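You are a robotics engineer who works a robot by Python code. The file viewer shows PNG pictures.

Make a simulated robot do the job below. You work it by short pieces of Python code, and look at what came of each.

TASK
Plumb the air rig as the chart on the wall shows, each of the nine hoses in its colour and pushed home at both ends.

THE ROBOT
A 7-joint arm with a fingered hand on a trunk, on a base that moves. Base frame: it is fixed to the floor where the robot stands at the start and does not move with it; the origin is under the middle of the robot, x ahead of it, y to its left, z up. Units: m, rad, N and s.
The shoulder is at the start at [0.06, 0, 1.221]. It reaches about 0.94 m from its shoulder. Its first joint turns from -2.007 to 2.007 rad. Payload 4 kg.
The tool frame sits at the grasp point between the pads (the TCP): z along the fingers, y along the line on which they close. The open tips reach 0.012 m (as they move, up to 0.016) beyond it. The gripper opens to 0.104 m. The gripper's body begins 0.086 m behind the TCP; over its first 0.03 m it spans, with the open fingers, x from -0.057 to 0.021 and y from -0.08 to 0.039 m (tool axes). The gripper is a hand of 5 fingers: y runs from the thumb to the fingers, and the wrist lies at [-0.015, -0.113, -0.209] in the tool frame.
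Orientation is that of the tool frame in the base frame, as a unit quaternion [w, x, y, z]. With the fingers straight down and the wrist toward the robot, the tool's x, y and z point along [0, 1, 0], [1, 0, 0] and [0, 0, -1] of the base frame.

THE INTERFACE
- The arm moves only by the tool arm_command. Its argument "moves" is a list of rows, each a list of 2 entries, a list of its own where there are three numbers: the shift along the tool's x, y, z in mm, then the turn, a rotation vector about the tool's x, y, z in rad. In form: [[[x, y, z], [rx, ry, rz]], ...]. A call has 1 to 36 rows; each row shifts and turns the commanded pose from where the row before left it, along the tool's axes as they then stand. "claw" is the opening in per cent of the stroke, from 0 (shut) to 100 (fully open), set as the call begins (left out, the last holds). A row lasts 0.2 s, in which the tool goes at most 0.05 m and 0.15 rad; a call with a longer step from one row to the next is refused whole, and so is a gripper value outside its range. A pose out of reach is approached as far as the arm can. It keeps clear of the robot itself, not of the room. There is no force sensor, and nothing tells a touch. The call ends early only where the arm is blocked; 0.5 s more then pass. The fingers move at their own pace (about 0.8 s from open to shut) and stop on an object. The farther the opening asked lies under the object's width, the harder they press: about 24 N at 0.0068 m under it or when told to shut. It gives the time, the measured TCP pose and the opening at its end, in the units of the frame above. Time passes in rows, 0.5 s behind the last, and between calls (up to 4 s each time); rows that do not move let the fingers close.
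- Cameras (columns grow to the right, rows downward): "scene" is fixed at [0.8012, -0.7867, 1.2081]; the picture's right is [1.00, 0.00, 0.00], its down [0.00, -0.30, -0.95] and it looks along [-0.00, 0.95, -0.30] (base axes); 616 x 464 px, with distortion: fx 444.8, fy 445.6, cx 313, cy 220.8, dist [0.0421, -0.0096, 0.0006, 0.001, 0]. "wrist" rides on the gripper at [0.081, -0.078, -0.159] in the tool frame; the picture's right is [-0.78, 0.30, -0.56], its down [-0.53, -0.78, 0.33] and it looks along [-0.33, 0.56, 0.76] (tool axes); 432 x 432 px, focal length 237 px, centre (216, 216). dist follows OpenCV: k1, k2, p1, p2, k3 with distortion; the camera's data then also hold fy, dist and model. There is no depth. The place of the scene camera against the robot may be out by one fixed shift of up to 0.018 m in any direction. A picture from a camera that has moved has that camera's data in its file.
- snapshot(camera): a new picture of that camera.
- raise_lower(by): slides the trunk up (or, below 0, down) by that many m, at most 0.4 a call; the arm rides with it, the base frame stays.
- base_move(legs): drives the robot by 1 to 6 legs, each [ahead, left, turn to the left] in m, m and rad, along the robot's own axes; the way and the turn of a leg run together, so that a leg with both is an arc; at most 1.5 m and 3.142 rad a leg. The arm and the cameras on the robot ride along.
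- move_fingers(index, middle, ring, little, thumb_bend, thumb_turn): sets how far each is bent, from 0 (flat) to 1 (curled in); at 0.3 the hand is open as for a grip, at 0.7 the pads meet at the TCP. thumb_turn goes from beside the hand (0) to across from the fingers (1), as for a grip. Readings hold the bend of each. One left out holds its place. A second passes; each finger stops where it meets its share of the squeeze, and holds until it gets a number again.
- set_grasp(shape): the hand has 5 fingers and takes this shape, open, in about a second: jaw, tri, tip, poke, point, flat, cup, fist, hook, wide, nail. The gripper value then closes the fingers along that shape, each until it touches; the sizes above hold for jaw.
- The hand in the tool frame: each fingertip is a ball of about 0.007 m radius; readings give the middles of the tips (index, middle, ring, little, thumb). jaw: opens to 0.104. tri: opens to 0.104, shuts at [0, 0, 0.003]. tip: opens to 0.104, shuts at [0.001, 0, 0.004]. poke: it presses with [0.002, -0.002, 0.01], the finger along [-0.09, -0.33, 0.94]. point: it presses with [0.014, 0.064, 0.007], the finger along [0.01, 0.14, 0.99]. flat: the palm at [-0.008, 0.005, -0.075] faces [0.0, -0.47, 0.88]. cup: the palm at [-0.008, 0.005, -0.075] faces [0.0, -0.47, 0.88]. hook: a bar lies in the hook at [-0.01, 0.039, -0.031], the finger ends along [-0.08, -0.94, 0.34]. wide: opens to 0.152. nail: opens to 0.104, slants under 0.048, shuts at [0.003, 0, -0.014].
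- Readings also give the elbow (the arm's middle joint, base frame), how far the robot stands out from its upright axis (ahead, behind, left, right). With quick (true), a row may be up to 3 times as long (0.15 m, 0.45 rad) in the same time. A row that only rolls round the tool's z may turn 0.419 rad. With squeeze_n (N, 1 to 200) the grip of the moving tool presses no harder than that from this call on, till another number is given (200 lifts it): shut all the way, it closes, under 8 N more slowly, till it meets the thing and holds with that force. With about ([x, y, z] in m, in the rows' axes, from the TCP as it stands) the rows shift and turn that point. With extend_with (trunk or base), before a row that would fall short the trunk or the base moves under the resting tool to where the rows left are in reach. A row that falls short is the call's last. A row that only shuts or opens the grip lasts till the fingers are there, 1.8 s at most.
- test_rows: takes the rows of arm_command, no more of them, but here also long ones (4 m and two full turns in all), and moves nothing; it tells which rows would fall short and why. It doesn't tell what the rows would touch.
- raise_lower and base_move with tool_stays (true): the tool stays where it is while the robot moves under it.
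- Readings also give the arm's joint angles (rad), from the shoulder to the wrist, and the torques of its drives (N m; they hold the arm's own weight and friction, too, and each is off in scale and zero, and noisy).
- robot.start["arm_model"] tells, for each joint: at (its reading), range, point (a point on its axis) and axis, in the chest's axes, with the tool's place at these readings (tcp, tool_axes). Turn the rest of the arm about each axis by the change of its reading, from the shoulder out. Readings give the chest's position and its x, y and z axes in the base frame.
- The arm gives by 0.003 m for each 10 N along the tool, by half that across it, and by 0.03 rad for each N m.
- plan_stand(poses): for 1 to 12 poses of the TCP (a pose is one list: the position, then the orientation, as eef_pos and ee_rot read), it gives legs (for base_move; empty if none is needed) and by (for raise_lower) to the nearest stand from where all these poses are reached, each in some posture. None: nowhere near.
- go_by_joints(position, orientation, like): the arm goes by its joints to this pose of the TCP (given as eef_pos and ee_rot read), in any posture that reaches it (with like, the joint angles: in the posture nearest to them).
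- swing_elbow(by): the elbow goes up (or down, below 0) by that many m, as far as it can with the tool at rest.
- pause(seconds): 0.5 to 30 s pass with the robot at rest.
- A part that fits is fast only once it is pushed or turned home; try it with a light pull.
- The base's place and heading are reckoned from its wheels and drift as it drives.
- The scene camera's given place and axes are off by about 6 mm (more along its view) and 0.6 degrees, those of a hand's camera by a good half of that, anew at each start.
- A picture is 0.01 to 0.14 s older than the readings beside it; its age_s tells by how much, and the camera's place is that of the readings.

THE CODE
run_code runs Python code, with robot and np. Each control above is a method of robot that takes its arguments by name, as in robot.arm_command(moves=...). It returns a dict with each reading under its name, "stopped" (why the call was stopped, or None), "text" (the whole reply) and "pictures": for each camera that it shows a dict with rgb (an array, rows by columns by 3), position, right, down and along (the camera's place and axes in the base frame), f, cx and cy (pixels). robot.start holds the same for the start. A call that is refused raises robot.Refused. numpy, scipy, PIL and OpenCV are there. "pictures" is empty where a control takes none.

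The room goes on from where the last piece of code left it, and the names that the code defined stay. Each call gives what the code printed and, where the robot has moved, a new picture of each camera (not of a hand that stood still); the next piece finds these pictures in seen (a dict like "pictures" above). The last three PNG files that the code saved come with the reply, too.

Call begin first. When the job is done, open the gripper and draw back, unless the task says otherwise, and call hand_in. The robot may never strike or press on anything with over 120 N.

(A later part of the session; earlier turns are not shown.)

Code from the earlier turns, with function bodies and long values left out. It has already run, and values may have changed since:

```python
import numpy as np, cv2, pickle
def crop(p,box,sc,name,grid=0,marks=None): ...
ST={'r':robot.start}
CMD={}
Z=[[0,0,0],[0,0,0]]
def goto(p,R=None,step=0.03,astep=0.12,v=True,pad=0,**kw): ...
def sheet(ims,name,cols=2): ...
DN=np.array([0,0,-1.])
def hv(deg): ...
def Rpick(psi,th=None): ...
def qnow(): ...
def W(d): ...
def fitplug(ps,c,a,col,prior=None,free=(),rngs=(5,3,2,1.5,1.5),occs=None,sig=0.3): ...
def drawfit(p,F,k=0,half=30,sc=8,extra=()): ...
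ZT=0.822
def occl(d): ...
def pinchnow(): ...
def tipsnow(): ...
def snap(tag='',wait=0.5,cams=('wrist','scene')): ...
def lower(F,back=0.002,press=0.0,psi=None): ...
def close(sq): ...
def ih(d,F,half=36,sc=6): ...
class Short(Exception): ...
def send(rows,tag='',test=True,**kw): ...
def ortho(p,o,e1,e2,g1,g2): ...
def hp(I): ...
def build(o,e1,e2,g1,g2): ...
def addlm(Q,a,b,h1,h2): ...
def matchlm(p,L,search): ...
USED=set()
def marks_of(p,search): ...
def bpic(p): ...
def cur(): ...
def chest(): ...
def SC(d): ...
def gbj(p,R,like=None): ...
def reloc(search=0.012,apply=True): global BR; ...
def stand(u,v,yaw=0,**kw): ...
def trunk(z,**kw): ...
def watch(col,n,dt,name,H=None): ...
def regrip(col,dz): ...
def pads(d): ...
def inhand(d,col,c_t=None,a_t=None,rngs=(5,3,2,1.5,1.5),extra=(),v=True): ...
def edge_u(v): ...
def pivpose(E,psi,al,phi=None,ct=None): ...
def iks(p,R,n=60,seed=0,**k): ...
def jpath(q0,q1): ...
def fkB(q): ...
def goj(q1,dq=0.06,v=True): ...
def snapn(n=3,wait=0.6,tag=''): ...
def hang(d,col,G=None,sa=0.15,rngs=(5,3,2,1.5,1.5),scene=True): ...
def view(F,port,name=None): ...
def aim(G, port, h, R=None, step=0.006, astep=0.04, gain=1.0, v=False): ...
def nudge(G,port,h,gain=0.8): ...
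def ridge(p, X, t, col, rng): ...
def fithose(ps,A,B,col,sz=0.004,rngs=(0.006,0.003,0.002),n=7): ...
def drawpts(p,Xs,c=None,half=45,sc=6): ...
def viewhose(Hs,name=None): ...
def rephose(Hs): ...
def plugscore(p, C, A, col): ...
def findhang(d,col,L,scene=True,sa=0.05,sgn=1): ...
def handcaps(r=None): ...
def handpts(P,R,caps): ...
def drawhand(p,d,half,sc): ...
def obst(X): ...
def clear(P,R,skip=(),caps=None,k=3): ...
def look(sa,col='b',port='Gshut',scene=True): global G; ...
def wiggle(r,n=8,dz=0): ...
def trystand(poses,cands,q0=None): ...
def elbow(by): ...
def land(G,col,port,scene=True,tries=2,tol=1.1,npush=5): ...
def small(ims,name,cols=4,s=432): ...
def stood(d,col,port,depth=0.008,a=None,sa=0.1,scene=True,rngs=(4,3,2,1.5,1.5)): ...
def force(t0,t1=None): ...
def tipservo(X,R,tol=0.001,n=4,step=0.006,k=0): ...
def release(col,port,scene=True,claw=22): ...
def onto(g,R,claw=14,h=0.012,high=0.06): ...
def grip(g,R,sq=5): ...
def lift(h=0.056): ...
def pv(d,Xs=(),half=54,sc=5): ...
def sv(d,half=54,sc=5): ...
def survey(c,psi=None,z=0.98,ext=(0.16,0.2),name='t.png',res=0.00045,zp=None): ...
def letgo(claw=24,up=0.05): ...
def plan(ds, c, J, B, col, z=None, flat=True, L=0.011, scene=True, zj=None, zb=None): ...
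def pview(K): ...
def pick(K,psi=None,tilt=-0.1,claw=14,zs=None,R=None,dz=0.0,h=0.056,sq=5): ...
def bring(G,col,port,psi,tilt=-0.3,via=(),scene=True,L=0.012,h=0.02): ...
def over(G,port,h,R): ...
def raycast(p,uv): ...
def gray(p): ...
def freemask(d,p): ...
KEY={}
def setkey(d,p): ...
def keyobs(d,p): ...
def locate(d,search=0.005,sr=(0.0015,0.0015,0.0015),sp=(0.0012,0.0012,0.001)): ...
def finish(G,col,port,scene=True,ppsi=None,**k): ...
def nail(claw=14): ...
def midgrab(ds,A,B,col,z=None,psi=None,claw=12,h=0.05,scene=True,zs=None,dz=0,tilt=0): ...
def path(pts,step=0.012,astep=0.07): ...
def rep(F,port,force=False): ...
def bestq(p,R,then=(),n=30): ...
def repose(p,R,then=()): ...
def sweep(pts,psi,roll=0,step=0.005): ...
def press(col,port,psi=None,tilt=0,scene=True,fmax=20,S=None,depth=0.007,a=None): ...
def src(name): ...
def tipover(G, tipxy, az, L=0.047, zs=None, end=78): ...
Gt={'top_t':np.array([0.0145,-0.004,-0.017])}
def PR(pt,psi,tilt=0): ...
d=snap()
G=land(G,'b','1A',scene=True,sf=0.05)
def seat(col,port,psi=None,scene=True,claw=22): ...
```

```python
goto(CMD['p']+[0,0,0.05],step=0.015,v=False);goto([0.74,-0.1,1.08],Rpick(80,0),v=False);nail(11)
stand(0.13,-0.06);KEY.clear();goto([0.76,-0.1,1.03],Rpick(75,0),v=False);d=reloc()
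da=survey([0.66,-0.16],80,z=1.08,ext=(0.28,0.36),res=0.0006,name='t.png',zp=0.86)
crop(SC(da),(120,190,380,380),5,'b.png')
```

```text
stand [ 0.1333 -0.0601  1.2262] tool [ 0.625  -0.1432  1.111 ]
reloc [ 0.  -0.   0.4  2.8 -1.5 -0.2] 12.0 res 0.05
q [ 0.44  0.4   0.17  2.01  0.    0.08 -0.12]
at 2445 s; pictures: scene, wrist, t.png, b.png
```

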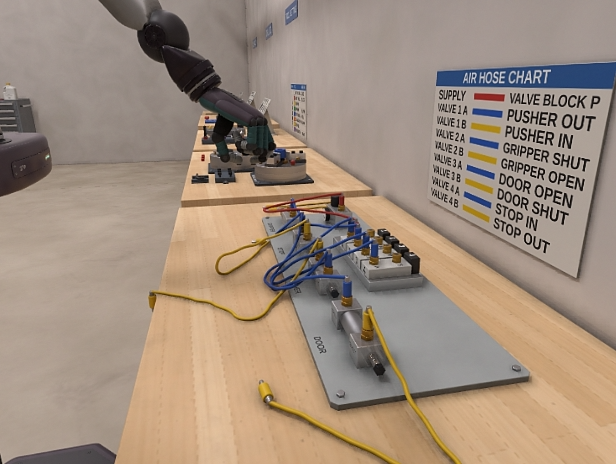

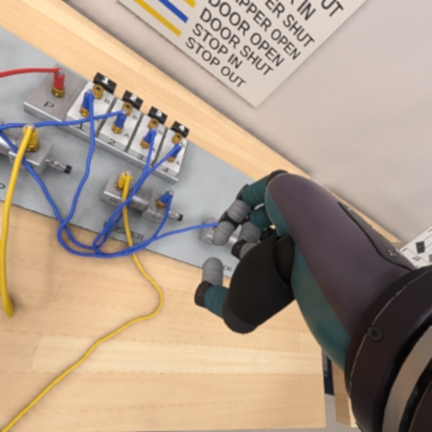

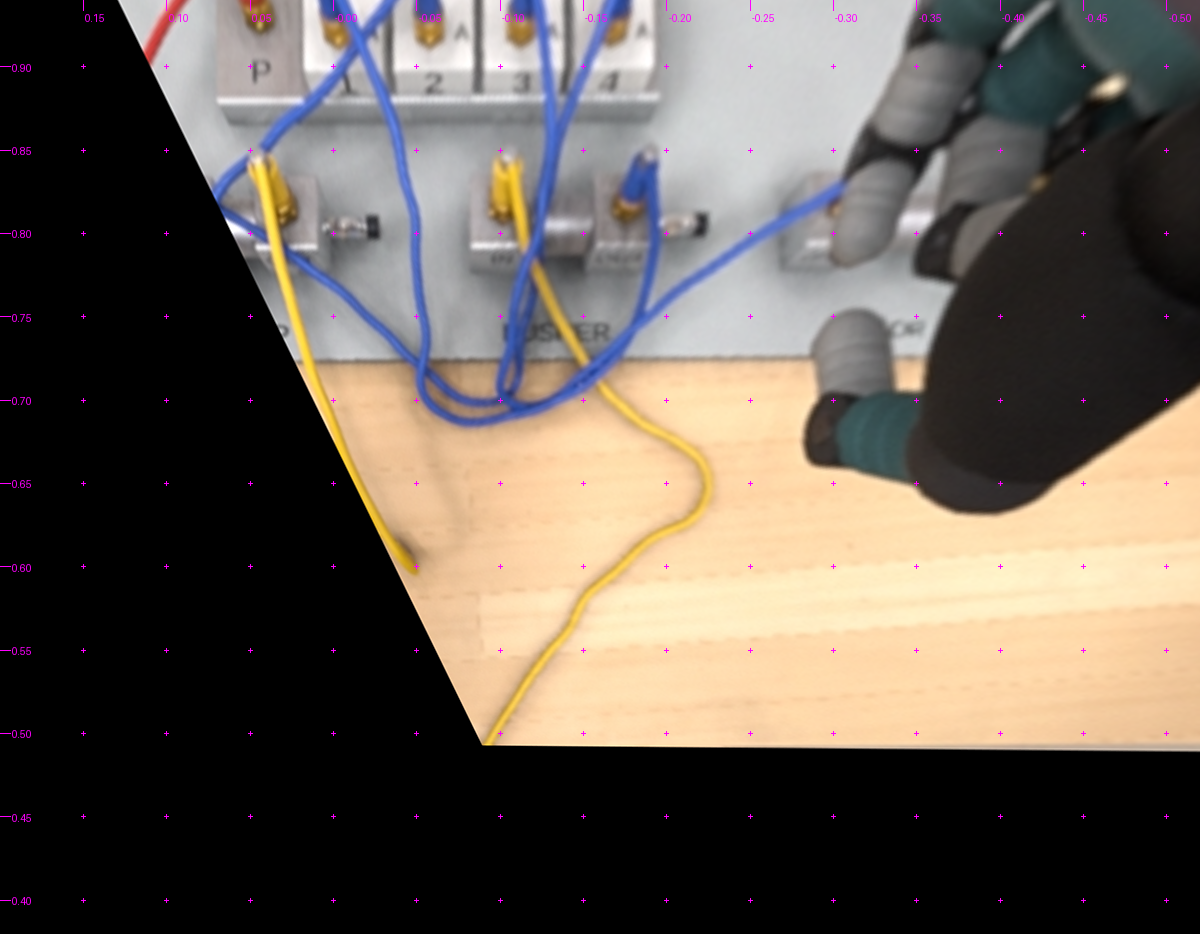

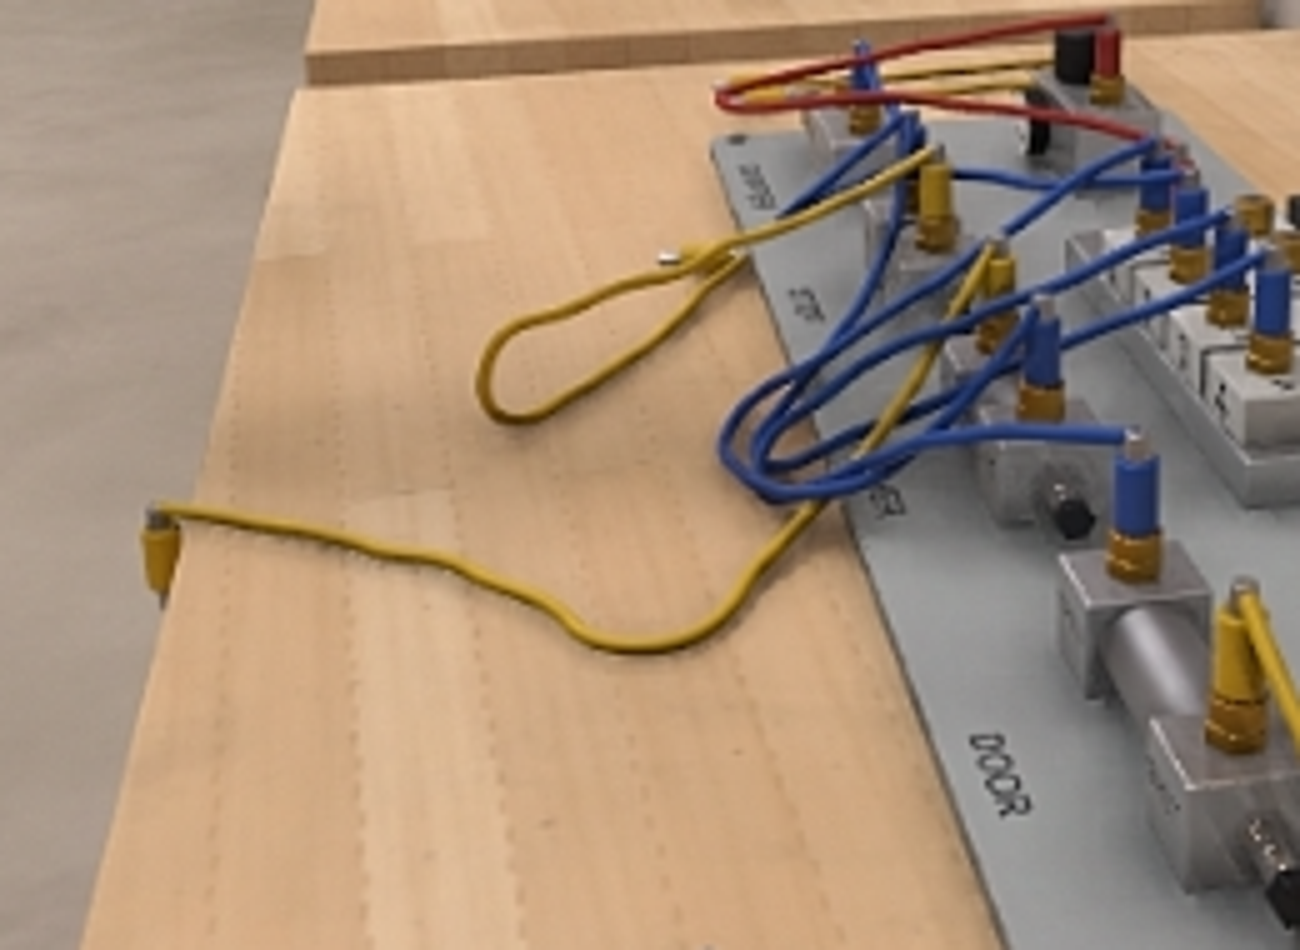

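```python
U0=set(USED)
for port,extra in (('1B',[]),('4B',['1B']),('2B',['1B','4B']),('2B',['1B','4B','3B']),('3B',['1B','4B','2B'])):
    USED.clear();USED.update(U0|set(extra));o=[]
    for psi in range(-45,151,15):
        R=Rpick(psi,-0.3);c=clear(over(Gt,port,-0.017,R),R,skip=('fit'+port,),k=1)[0];o.append('%d:%.0f%s'%(psi,c[0],c[1].replace('plug','')))
    print(port,extra,' '.join(o))
USED.clear();USED.update(U0)
g=np.array([0.478,-0.06,0.828])
poses=[PR(g+[0,0,0.1],150,0),PR(g,150,-0.1),PR(g+[0,0,0.08],150,-0.1),PR((0.55,0.08,0.92),120),PR((0.68,0.1,1.0),70),PR((0.78,0.05,1.03),40)]
trystand(poses,[(0.13,-0.06,1.22),(0.05,-0.06,1.22),(0.05,-0.2,1.22),(0.1,-0.2,1.22),(0.05,0.1,1.22)])
```

```text
1B [] -45:21A -30:21A -15:61A 0:101A 15:161A 30:141A 45:51A 60:-11A 75:-21A 90:31A 105:101A 120:181A 135:20sol 150:20sol
4B ['1B'] -45:24A -30:24A -15:64A 0:104A 15:164A 30:144A 45:54A 60:-14A 75:-24A 90:34A 105:104A 120:184A 135:20sol 150:20sol
2B ['1B', '4B'] -45:22A -30:22A -15:21B 0:61B 15:131B 30:142A 45:52A 60:-12A 75:-22A 90:32A 105:102A 120:182A 135:20sol 150:141B
2B ['1B', '4B', '3B'] -45:22A -30:22A -15:21B 0:-43B 15:-43B 30:43B 45:52A 60:-12A 75:-22A 90:32A 105:102A 120:173B 135:93B 150:33B
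3B ['1B', '4B', '2B'] -45:23A -30:23A -15:22B 0:-44B 15:-44B 30:44B 45:53A 60:-13A 75:-23A 90:33A 105:103A 120:174B 135:94B 150:34B
(0.13, -0.06, 1.22) [1.2, 1.1, 0.8, 2.3, -0.7, 0.1, -1.0] e0 m0.35 | [0.9, 1.3, 0.5, 2.2, -0.8, -0.3, -1.1] e0 m0.36 | [1.1, 1.0, 0.6, 2.3, -0.9, -0.2, -0.9] e0 m0.32 | [0.2, 0.9, 0.5, 2.3, 0.1, -0.5, -0.7] e0 m0.31 | [-0.3, 0.7, 0.2, 1.8, 1.7, -0.6, -1.1] e0 m0.41 | [-0.0, 0.9, 0.5, 1.4, 1.9, -1.1, -1.2] e0 m0.83
(0.05, -0.06, 1.22) [1.1, 1.1, 0.9, 2.1, -0.5, 0.2, -1.1] e0 m0.58 | [0.9, 1.3, 0.6, 2.0, -0.7, -0.1, -1.1] e0 m0.58 | [1.0, 1.1, 0.8, 2.1, -0.6, 0.0, -1.0] e0 m0.54 | [0.2, 0.9, 0.4, 2.0, 0.1, -0.3, -0.6] e0 m0.54 | [-1.0, 1.2, -1.1, 1.6, 1.1, 0.5, 0.1] e0 m0.65 | [-0.8, 1.4, -1.3, 1.0, 0.8, 1.0, 0.9] e0 m0.92
(0.05, -0.2, 1.22) [0.5, 1.0, 0.7, 2.1, -0.6, -0.1, -0.5] e0 m0.54 | [0.2, 1.2, 0.3, 2.0, -0.5, -0.5, -0.7] e0 m0.54 | [0.3, 0.9, 0.5, 2.1, -0.6, -0.3, -0.6] e0 m0.51 | [-0.4, 0.9, 0.1, 1.8, 0.3, -0.3, -0.4] e0 m0.52 | [-1.2, 1.3, -1.1, 1.3, 0.8, 0.7, 0.6] e0 m0.76 | [-0.8, 1.5, -1.2, 0.6, 0.6, 1.2, 1.3] e0 m0.56
(0.1, -0.2, 1.22) [0.3, 0.9, 0.5, 2.3, -0.7, -0.3, -0.4] e0 m0.38 | [0.1, 1.2, 0.2, 2.2, -0.5, -0.6, -0.6] e0 m0.39 | [0.2, 0.9, 0.3, 2.3, -0.6, -0.5, -0.5] e0 m0.36 | [-0.5, 0.9, 0.2, 2.0, 0.4, -0.4, -0.4] e0 m0.38 | [-1.3, 1.3, -1.2, 1.5, 0.9, 0.6, 0.5] e0 m0.60 | [-1.0, 1.4, -1.2, 0.9, 0.6, 1.1, 1.2] e0 m0.65
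(0.05, 0.1, 1.22) [1.4, 1.2, 0.9, 1.8, -0.3, 0.6, -1.6] e0 m0.60 | [1.3, 1.4, 0.8, 1.8, -0.4, 0.4, -1.7] e0 m0.60 | [1.4, 1.2, 0.9, 1.9, -0.4, 0.5, -1.6] e0 m0.57 | [0.8, 1.0, 0.7, 2.0, -0.0, -0.1, -1.1] e0 m0.60 | [-0.5, 0.9, -0.7, 1.7, 1.2, 0.2, -0.6] e0 m0.66 | [-0.6, 1.3, -1.2, 1.2, 0.9, 0.8, 0.6] e0 m0.98
at 2445 s; pictures: none, as the robot has not moved
```

```python
stand(0.06,-0.08);KEY.clear();goto([0.74,-0.1,1.03],Rpick(80,0),v=False);d=reloc()
goto([0.55,-0.1,1.02],Rpick(130,0),v=False)
d1=survey([0.485,-0.075],150,z=0.92,ext=(0.09,0.12),res=0.00025,name='t.png')
```

```text
stand [ 0.0587 -0.0796  1.2253] tool [ 0.5868 -0.1884  1.0785]
reloc [-0.1 -0.2 -1.1  0.9  0.6 -0.2] 13.0 res 0.06
q [ 1.06  1.11  0.87  2.06 -0.55  0.22 -1.06]
at 2454 s; pictures: scene, wrist, t.png
```

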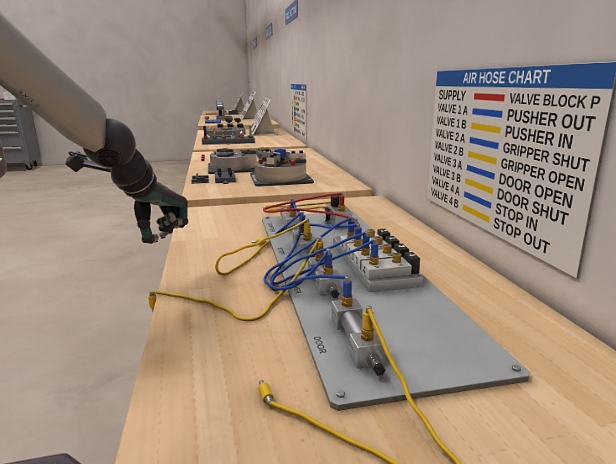

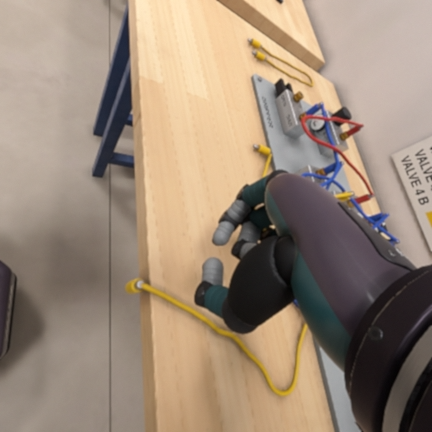

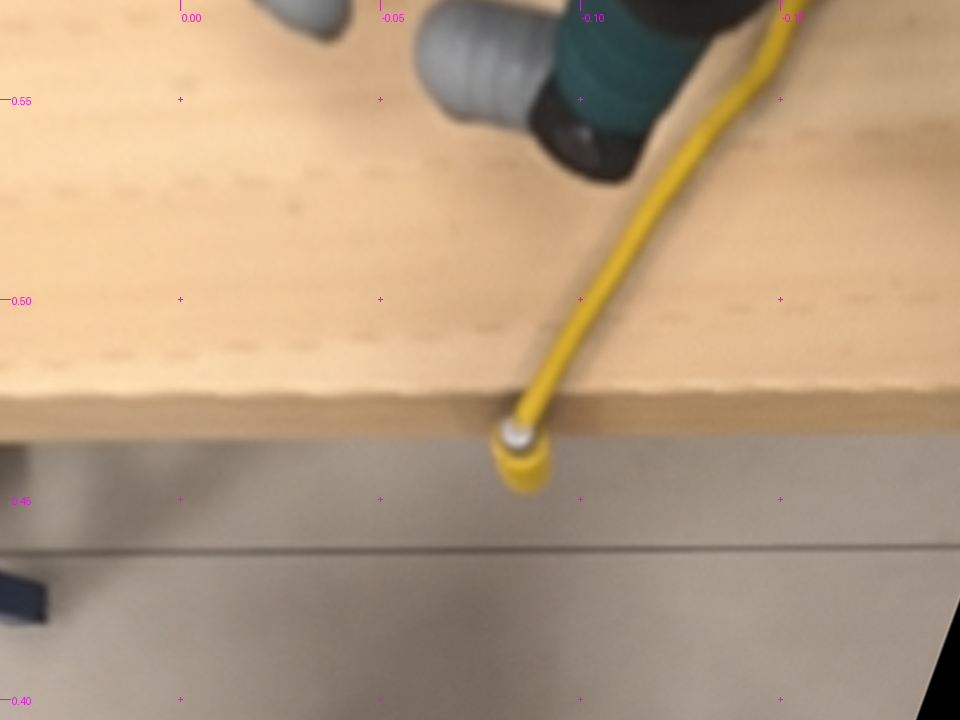

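```python
K=plan([d1],(0.4595,-0.0855),(0.4665,-0.0843),(0.493,-0.099),'y',flat=False,z=0.806,zj=0.828,zb=0.827,scene=True,L=0.0125)
print(K['top'],K['H']['A'],K['H']['B'])
ex=[K['g'],K['H']['A'],K['H']['B'],K['top']]
small([drawfit(K['ps'][0],K['F'],0,half=30,sc=8,extra=ex),drawfit(SC(d1),K['F'],1,half=24,sc=10,extra=ex)],'v.png',2,480)
```

```text
plug [ 0.469  -0.0835  0.8046] [ 0.01  0.   -1.  ] [28, 26] 0.53 | g [ 0.4792 -0.0905  0.8246] psi 151 [7, 7] 0.31
[ 0.4687 -0.0836  0.8266] [ 0.4726 -0.0868  0.8246] [ 0.4918 -0.0974  0.8245]
at 2454 s; pictures: v.png
```

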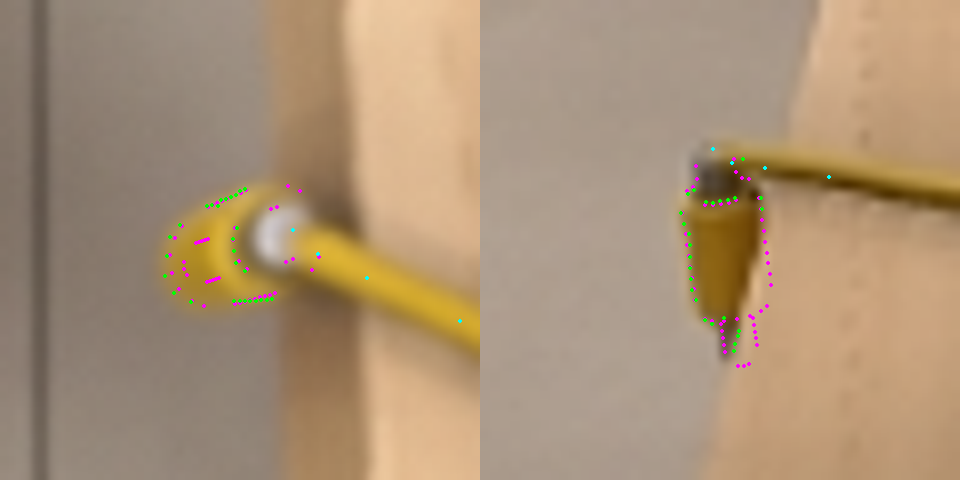

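```python
R=Rpick(151,0);g0=np.array([0.4785,-0.0902,0.8275])
onto(g0,R,claw=11,h=0.014);d=snap()
F=fitplug([W(d)],K['F']['c'],DN,'y',prior=lambda c_,a_:np.r_[(c_[2]-0.8040)/0.0005,a_[:2]/0.03],rngs=(3,2,1.5),occs=[occl(d)[1:]]);top=F['c']-0.022*F['a']
t=hv(151);H2=fithose([W(d)],top-0.004*t-[0,0,0.001],top-0.014*t-[0,0,0.001],'y',sz=0.0005,rngs=(0.003,0.002));rephose(H2)
print(top,F['n'],F['cost']);g=top-0.0122*t;m=(H2['A']+H2['B'])/2;n_=hv(61);g+=0.5*n_*np.dot(m-g,n_);g[2]=ZT+0.0054;print(g)
small([drawfit(W(d),F,0,half=45,sc=6,extra=[top,g*[1,1,0]+[0,0,0.825]])],'v.png',1,540)
```

```text
hose mid [ 0.4784 -0.0895  0.8252] h 3.2 psi(to plug) 169.1 rise -0.0 [7] cost 1.32
[ 0.4705 -0.0851  0.8262] [26] 0.9216887488737642
[ 0.4812 -0.0911  0.8274]
at 2458 s; pictures: scene, wrist, v.png
```

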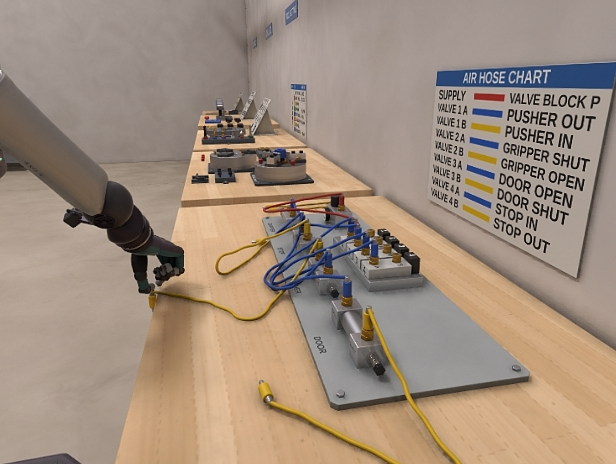

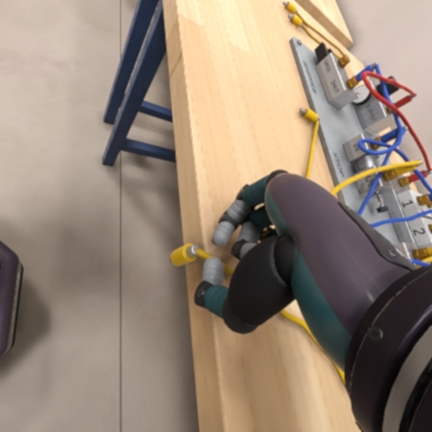

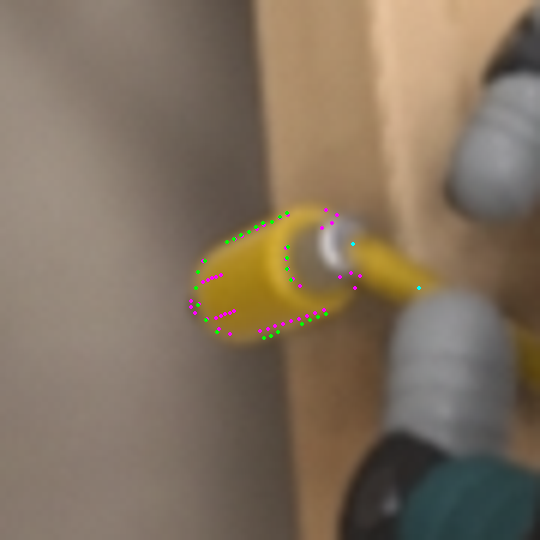

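```python
g=np.array([0.480,-0.0904,ZT+0.0054]);grip(g,R);d=snap();ims=[pv(d)]
lift(0.07);d=snap(wait=2);G=findhang(d,'y',0.012,scene=True);print(G['score'],G['top_t']*1000,G['a'],G['n'],ST['r']['fingertips'][0],ST['r']['fingertips'][4])
small(ims+[pv(d),sv(d)],'v.png',3,450)
```

```text
pinch err [0.3 1.1 0.8] q [ 1.03  1.38  0.7   1.93 -0.67  0.12 -1.18]
closed 0.0002 [0.0042, 0.0074, -0.0129] [0.0024, -0.009, -0.0143]
1.180768974102139 [ 13.5367  -2.6344 -13.1978] [ 0.0118  0.009  -0.9999] [30, 26] [0.0039, 0.0057, -0.012] [0.0024, -0.009, -0.0143]
at 2468 s; pictures: scene, wrist, v.png
```

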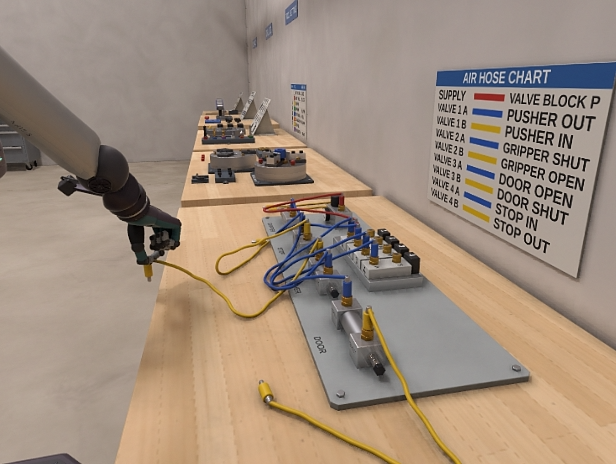

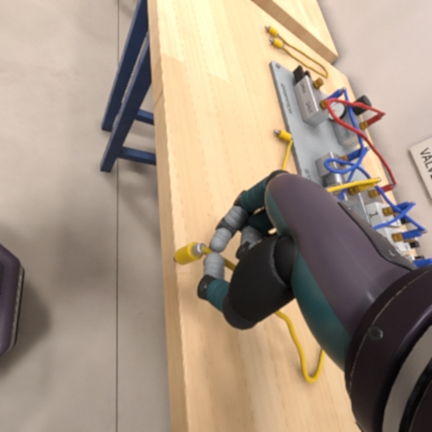

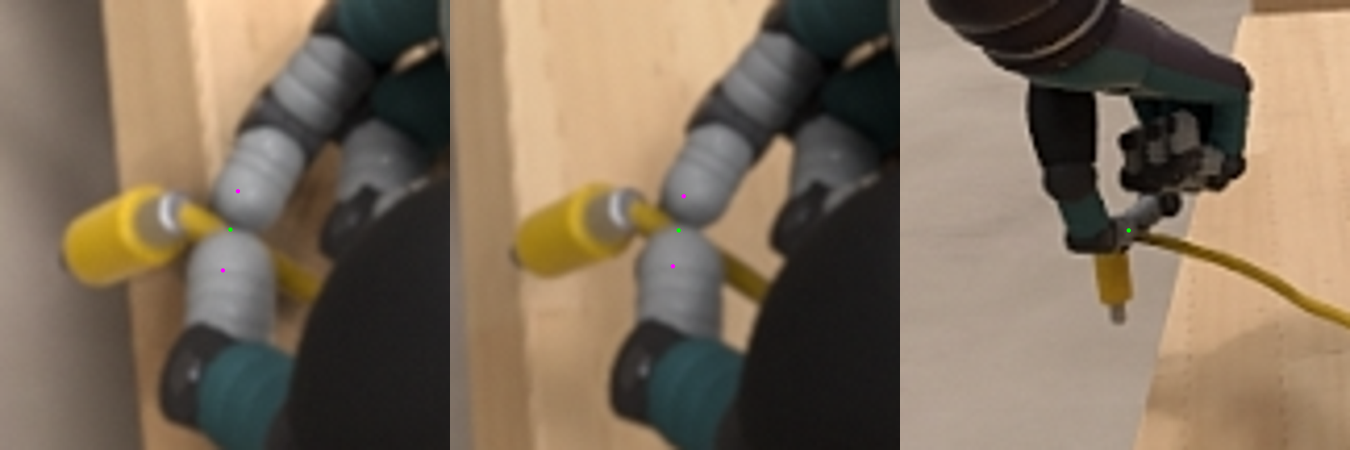

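```python
path([((0.49,-0.03,0.90),145),((0.51,0.03,0.90),135),((0.535,0.075,0.895),128)],step=0.01);d=snap(wait=1)
G=findhang(d,'y',0.012,scene=True);print(G['score'],G['top_t']*1000,G['tip'],G['n'])
ims=[crop(W(d),(0,0,432,432),1,None),crop(SC(d),(130,190,380,350),4,None)];sheet(ims,'v.png',2)
```

```text
1.1045143579900103 [ 13.8381  -2.8288 -12.5298] [0.527  0.0842 0.8463] [30, 13]
at 2475 s; pictures: scene, wrist, v.png
```

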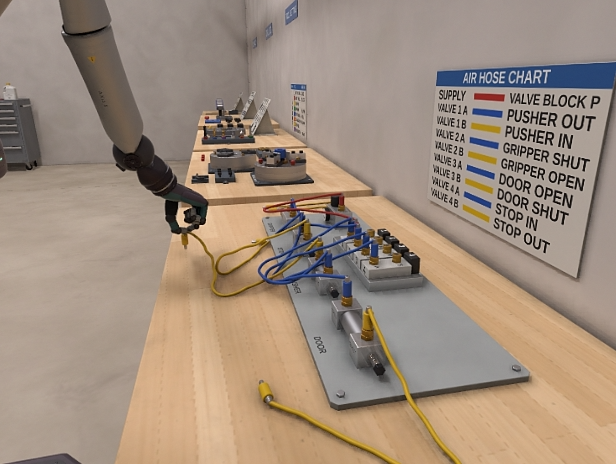

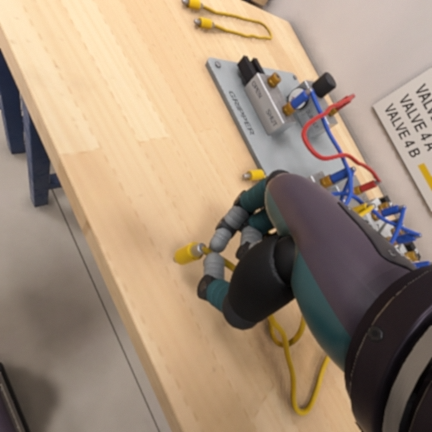

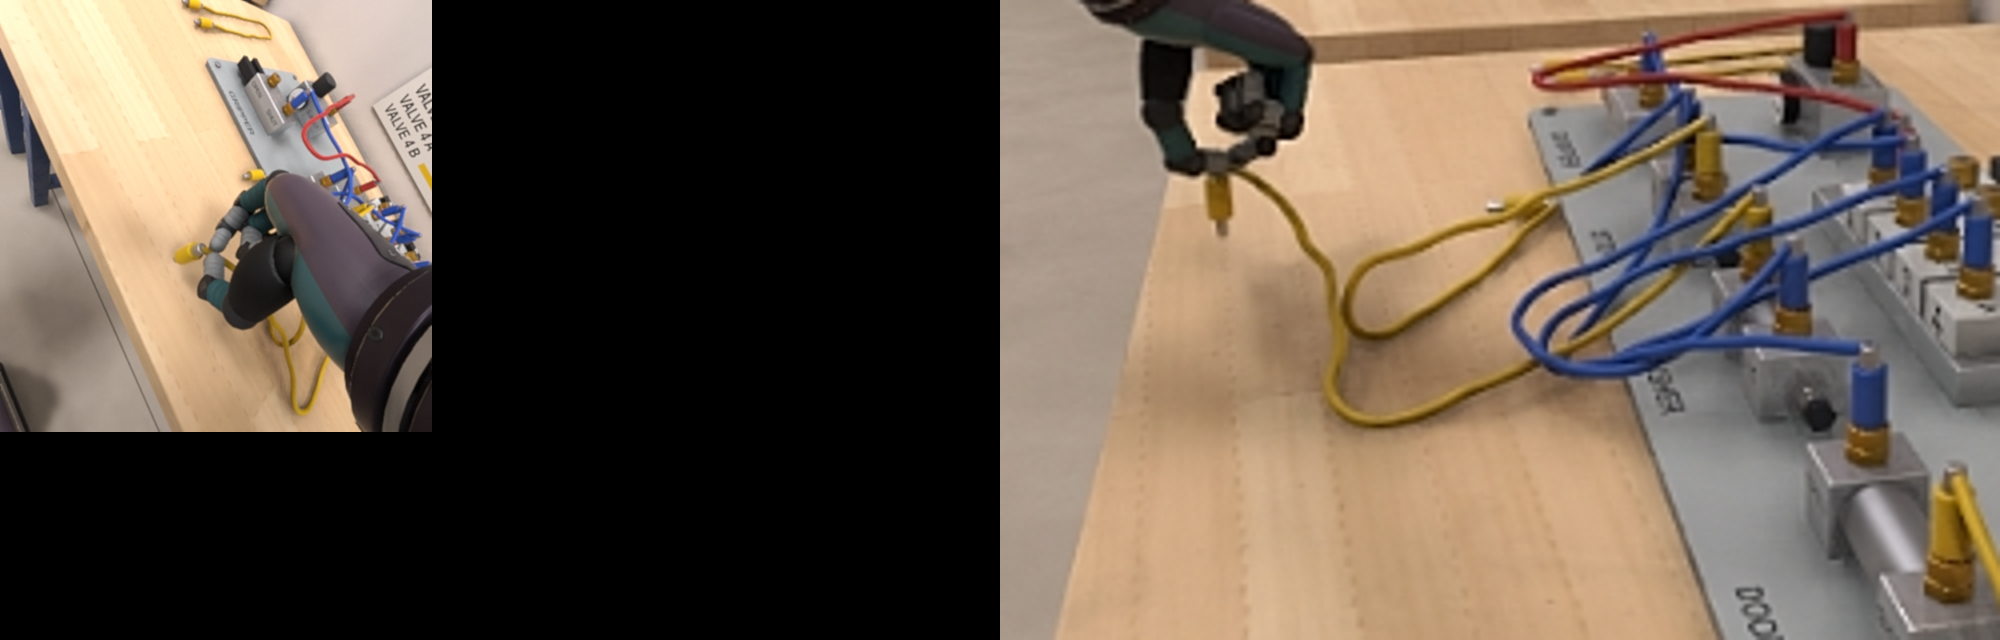

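```python
tipover(G,(0.515,0.10),150,end=80);d=snap(wait=0.5);ims=[pv(d)]
R=CMD['R'];p_=pinchnow();goto(CMD['p']+[0,0,0.8285-p_[2]],step=0.002,v=False);d=snap(wait=0.5);ims+=[pv(d)];print(pinchnow())
send([Z]*5,claw=11);d=snap(wait=0.5);ims+=[pv(d),sv(d)]
small(ims,'v.png',4,400)
```

```text
pinch [0.5613 0.0686 0.8312]
[0.5611 0.0692 0.8292]
at 2487 s; pictures: scene, wrist, v.png
```

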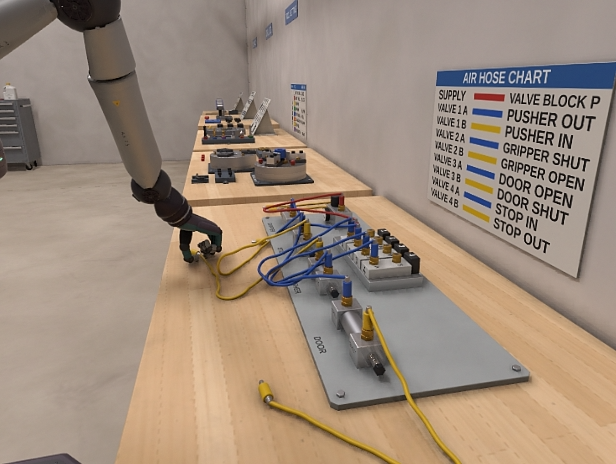

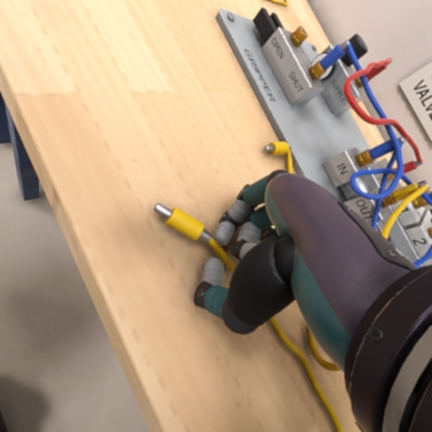

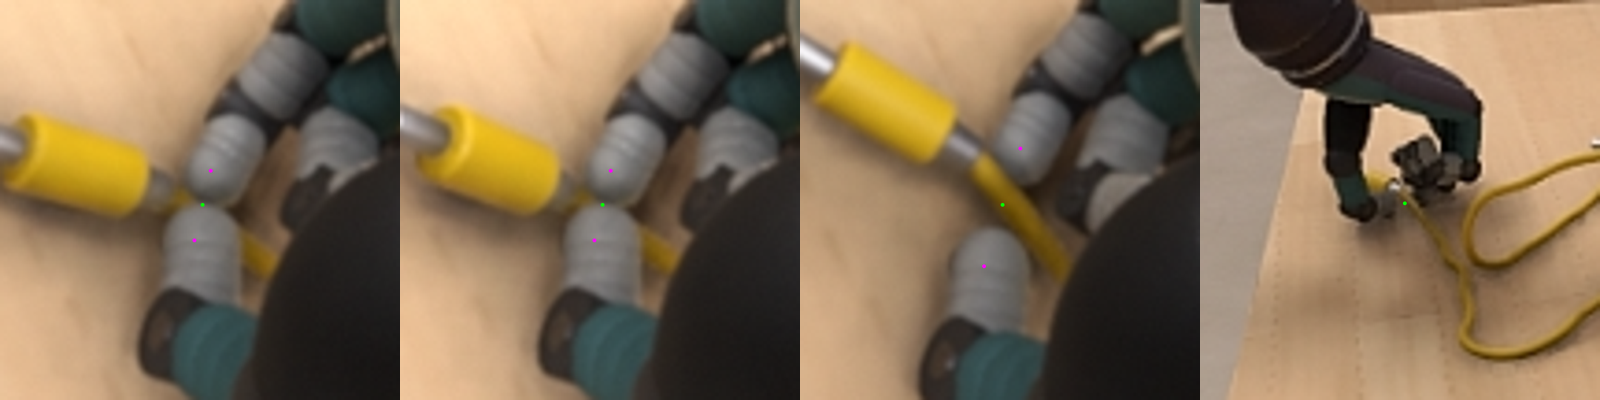

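```python
goto(CMD['p']+[0,0,-0.001],step=0.002,v=False);close(5);d=snap();ims=[pv(d)]
lift(0.065);d=snap(wait=2);G=findhang(d,'y',0.012,scene=True);print(G['score'],G['top_t']*1000,G['a'],G['n'],ST['r']['fingertips'][0],ST['r']['fingertips'][4])
small(ims+[pv(d),sv(d)],'v.png',3,450)
```

```text
closed 0.0013 [0.0034, 0.0062, -0.0128] [0.0031, -0.0098, -0.0142]
1.0541064329447305 [ 16.0806  -2.5632 -17.8472] [-0.0044  0.0317 -0.9995] [30, 7] [0.0034, 0.0062, -0.0128] [0.0031, -0.0098, -0.0142]
at 2496 s; pictures: scene, wrist, v.png
```

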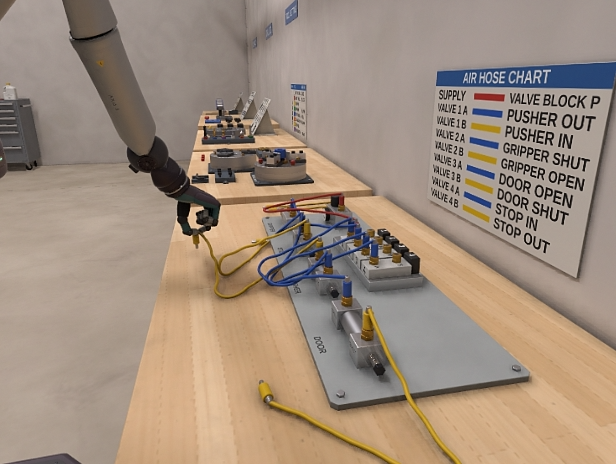

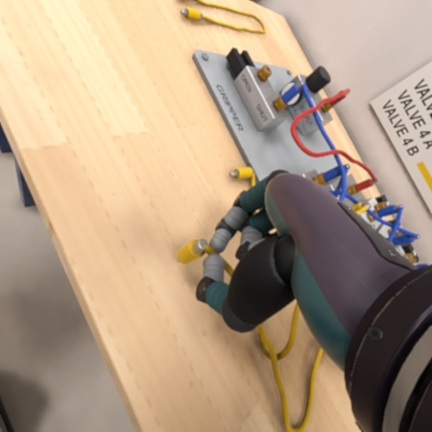

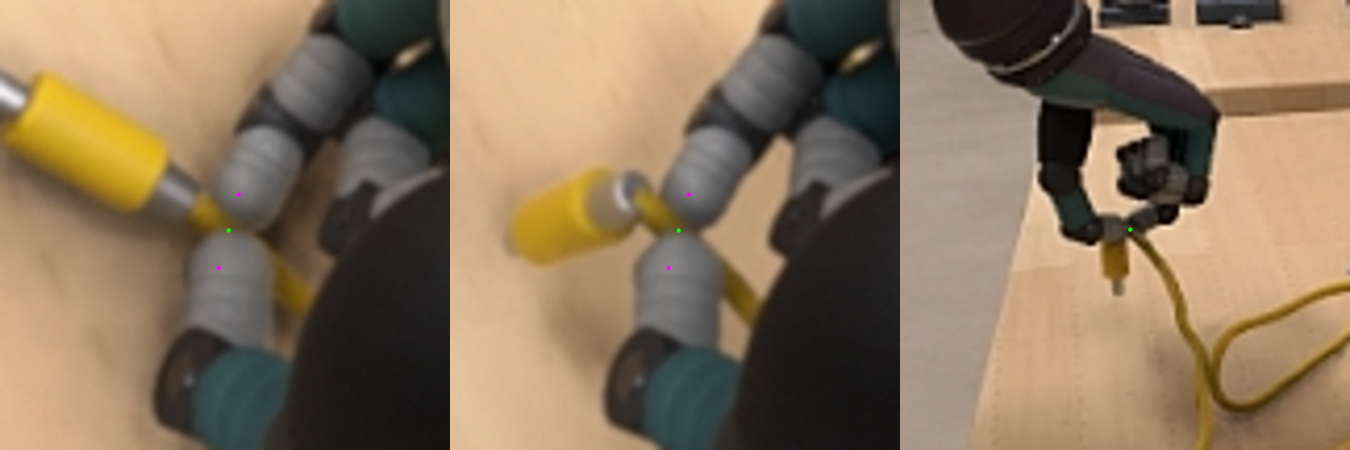

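```python
path([((0.57,0.05,0.98),118),((0.62,0.04,1.04),95),((0.70,0.03,1.06),65)],step=0.012);d=snap();ims=[crop(SC(d),(130,110,430,350),2,None)]
stand(0.27,0.02,tool_stays=True);KEY.clear();print(qnow().round(2))
path([((0.78,0.015,1.05),45)]);d=reloc();ims+=[crop(SC(d),(130,110,430,350),2,None),crop(W(d),(0,0,432,432),1,None)]
sheet(ims,'v.png',3);print(qnow().round(2),ST['r']['fingertips'][0],ST['r']['fingertips'][4])
```

```text
stand [0.2696 0.0205 1.2265] tool [0.7023 0.0268 1.0492]
[-1.    0.43 -0.95  2.36  0.7  -0.03 -0.06]
reloc [-0.1 -0.6 -0.5 -3.3 -1.4  0.2] 7.0 res 0.11
[-1.06  0.9  -1.16  2.05  0.85  0.33  0.29] [0.0034, 0.0062, -0.0128] [0.0022, -0.0111, -0.0144]
at 2518 s; pictures: scene, wrist, v.png
```

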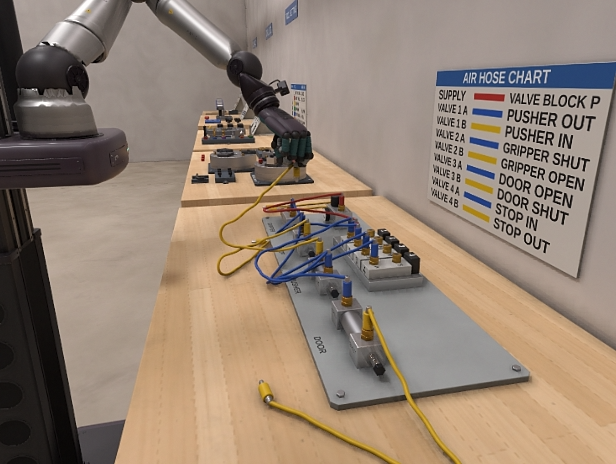

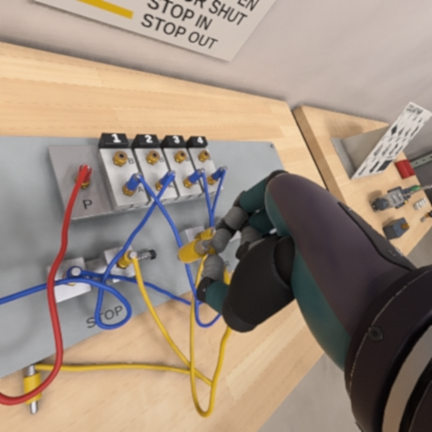

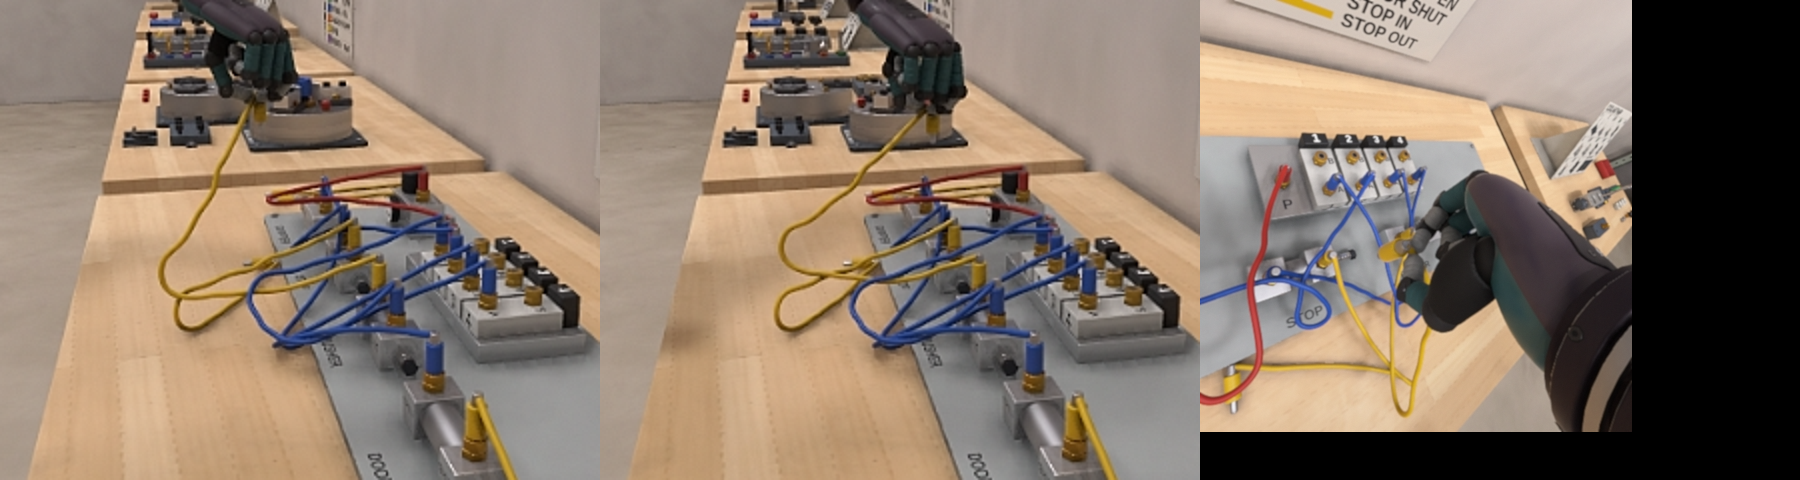

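```python
d=snap();G=findhang(d,'y',0.013,scene=False);print(G['score'],G['top_t']*1000,G['a'],G['n'])
G=bring(G,'y','1B',25,tilt=-0.3,L=0.013,via=[((0.87,0.0,1.03),32)])
small(view(G,'1B')+[sv(G['d'],half=90,sc=3)],'v.png',3,540)
```

```text
0.9865260383700654 [ 11.5552   1.1306 -11.5812] [ 0.0041  0.0065 -1.    ] [29]
clear [(20.5, 'plug1A'), (21.1, 'plugP'), (26.7, 'sol')]
  e [ 3.9  1.8 26.1] lean [0. 0.] [30, 24] lm4.0 c0.6
q [-0.61  1.56 -1.3   0.98  0.7   1.14  0.93] score 1.27
at 2529 s; pictures: scene, wrist, v.png
```

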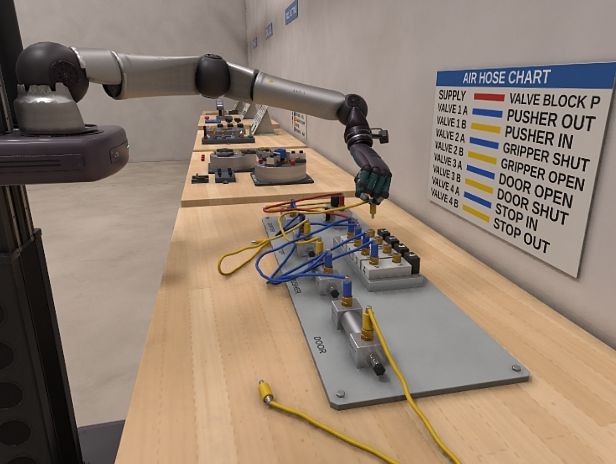

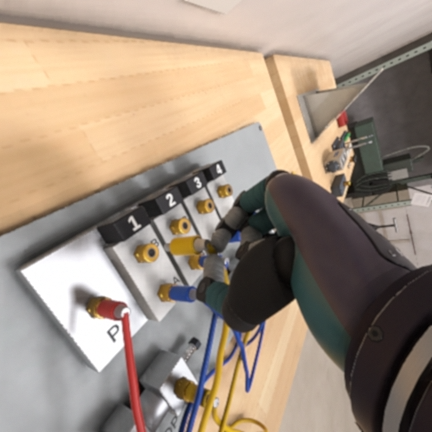

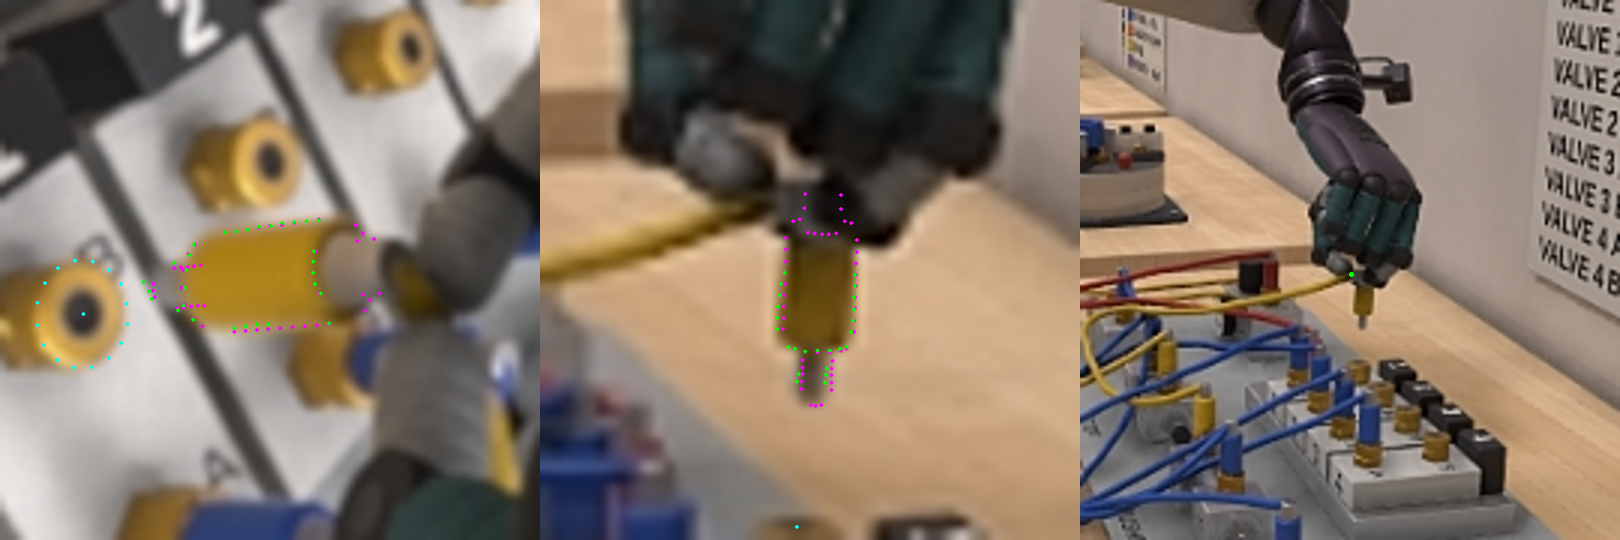

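```python
G=land(G,'y','1B',scene=True,sf=0.04);print('landed',G['ok']);small(G['ims'][-4:],'v.png',4,400)
```

```text
e [0.1 1.4 8.1] lean [1. 2.] [34, 28] lm4.0 c0.3
  e [ 0.1 -0.3  3.5] lean [2. 2.] [32, 28] lm3.7 c0.4
  e [ 0.9  0.6 -2.6] lean [3. 2.] [27, 22] lm3.7 c0.4
  e [ 0.1 -0.4 -4. ] lean [-0. -1.] [29, 17] lm3.6 c0.4
  e [ 0.4  0.4 -4.6] lean [1. 1.] [27, 15] lm3.6 c0.4
  e [ 0.6  0.2 -6.6] lean [2. 0.] [27, 14] lm2.6 c0.4
  e [ 0.1 -0.5 -6.8] lean [-1. -3.] [29, 13] lm1.6 c0.5
  e [ 0.3 -0.3 -7.2] lean [ 1. -1.] [28, 10] lm1.6 c0.5
landed True
at 2544 s; pictures: scene, wrist, v.png
```

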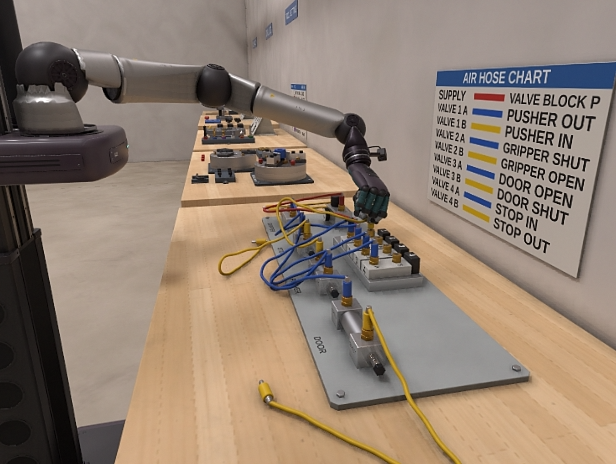

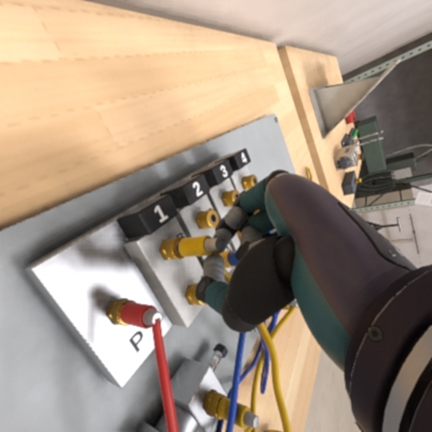

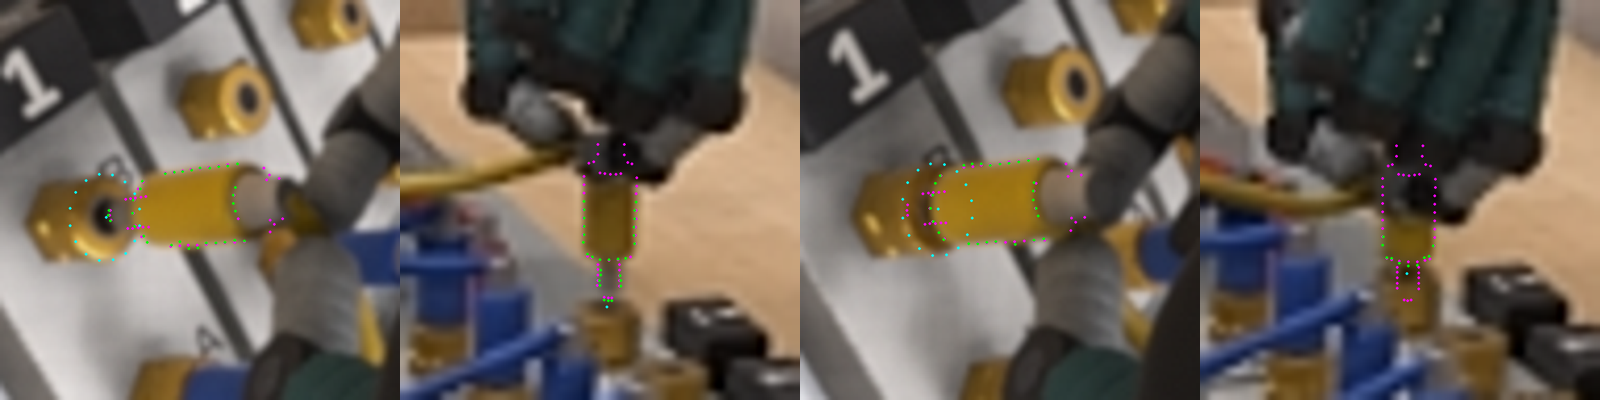

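```python
S=seat('y','1B',psi=60)
```

```text
e [ 0.7 -0.2 -7.1] lean [3. 0.] [29, 33] lm3.0 c0.5
  e [ 0.3  0.1 -7.4] lean [3. 1.] [26, 34] lm13.0 c0.6
tip err [-0.3 -0.1 -0.3]
  press (-3,-0,46.9)0N (-1,-1,44.0)1N (1,-4,43.7)5N (-1,0,42.2)10N (2,-1,37.3)8N (3,-1,37.7)12N (2,-1,38.3)14N (2,-1,37.8)20N (1,-1,37.6)25N
  e [  0.3   0.1 -12.4] lean [1. 0.] [25, 32] lm13.0 c0.6
home True 12.363394410340621
at 2573 s; pictures: scene, wrist, v.png
```

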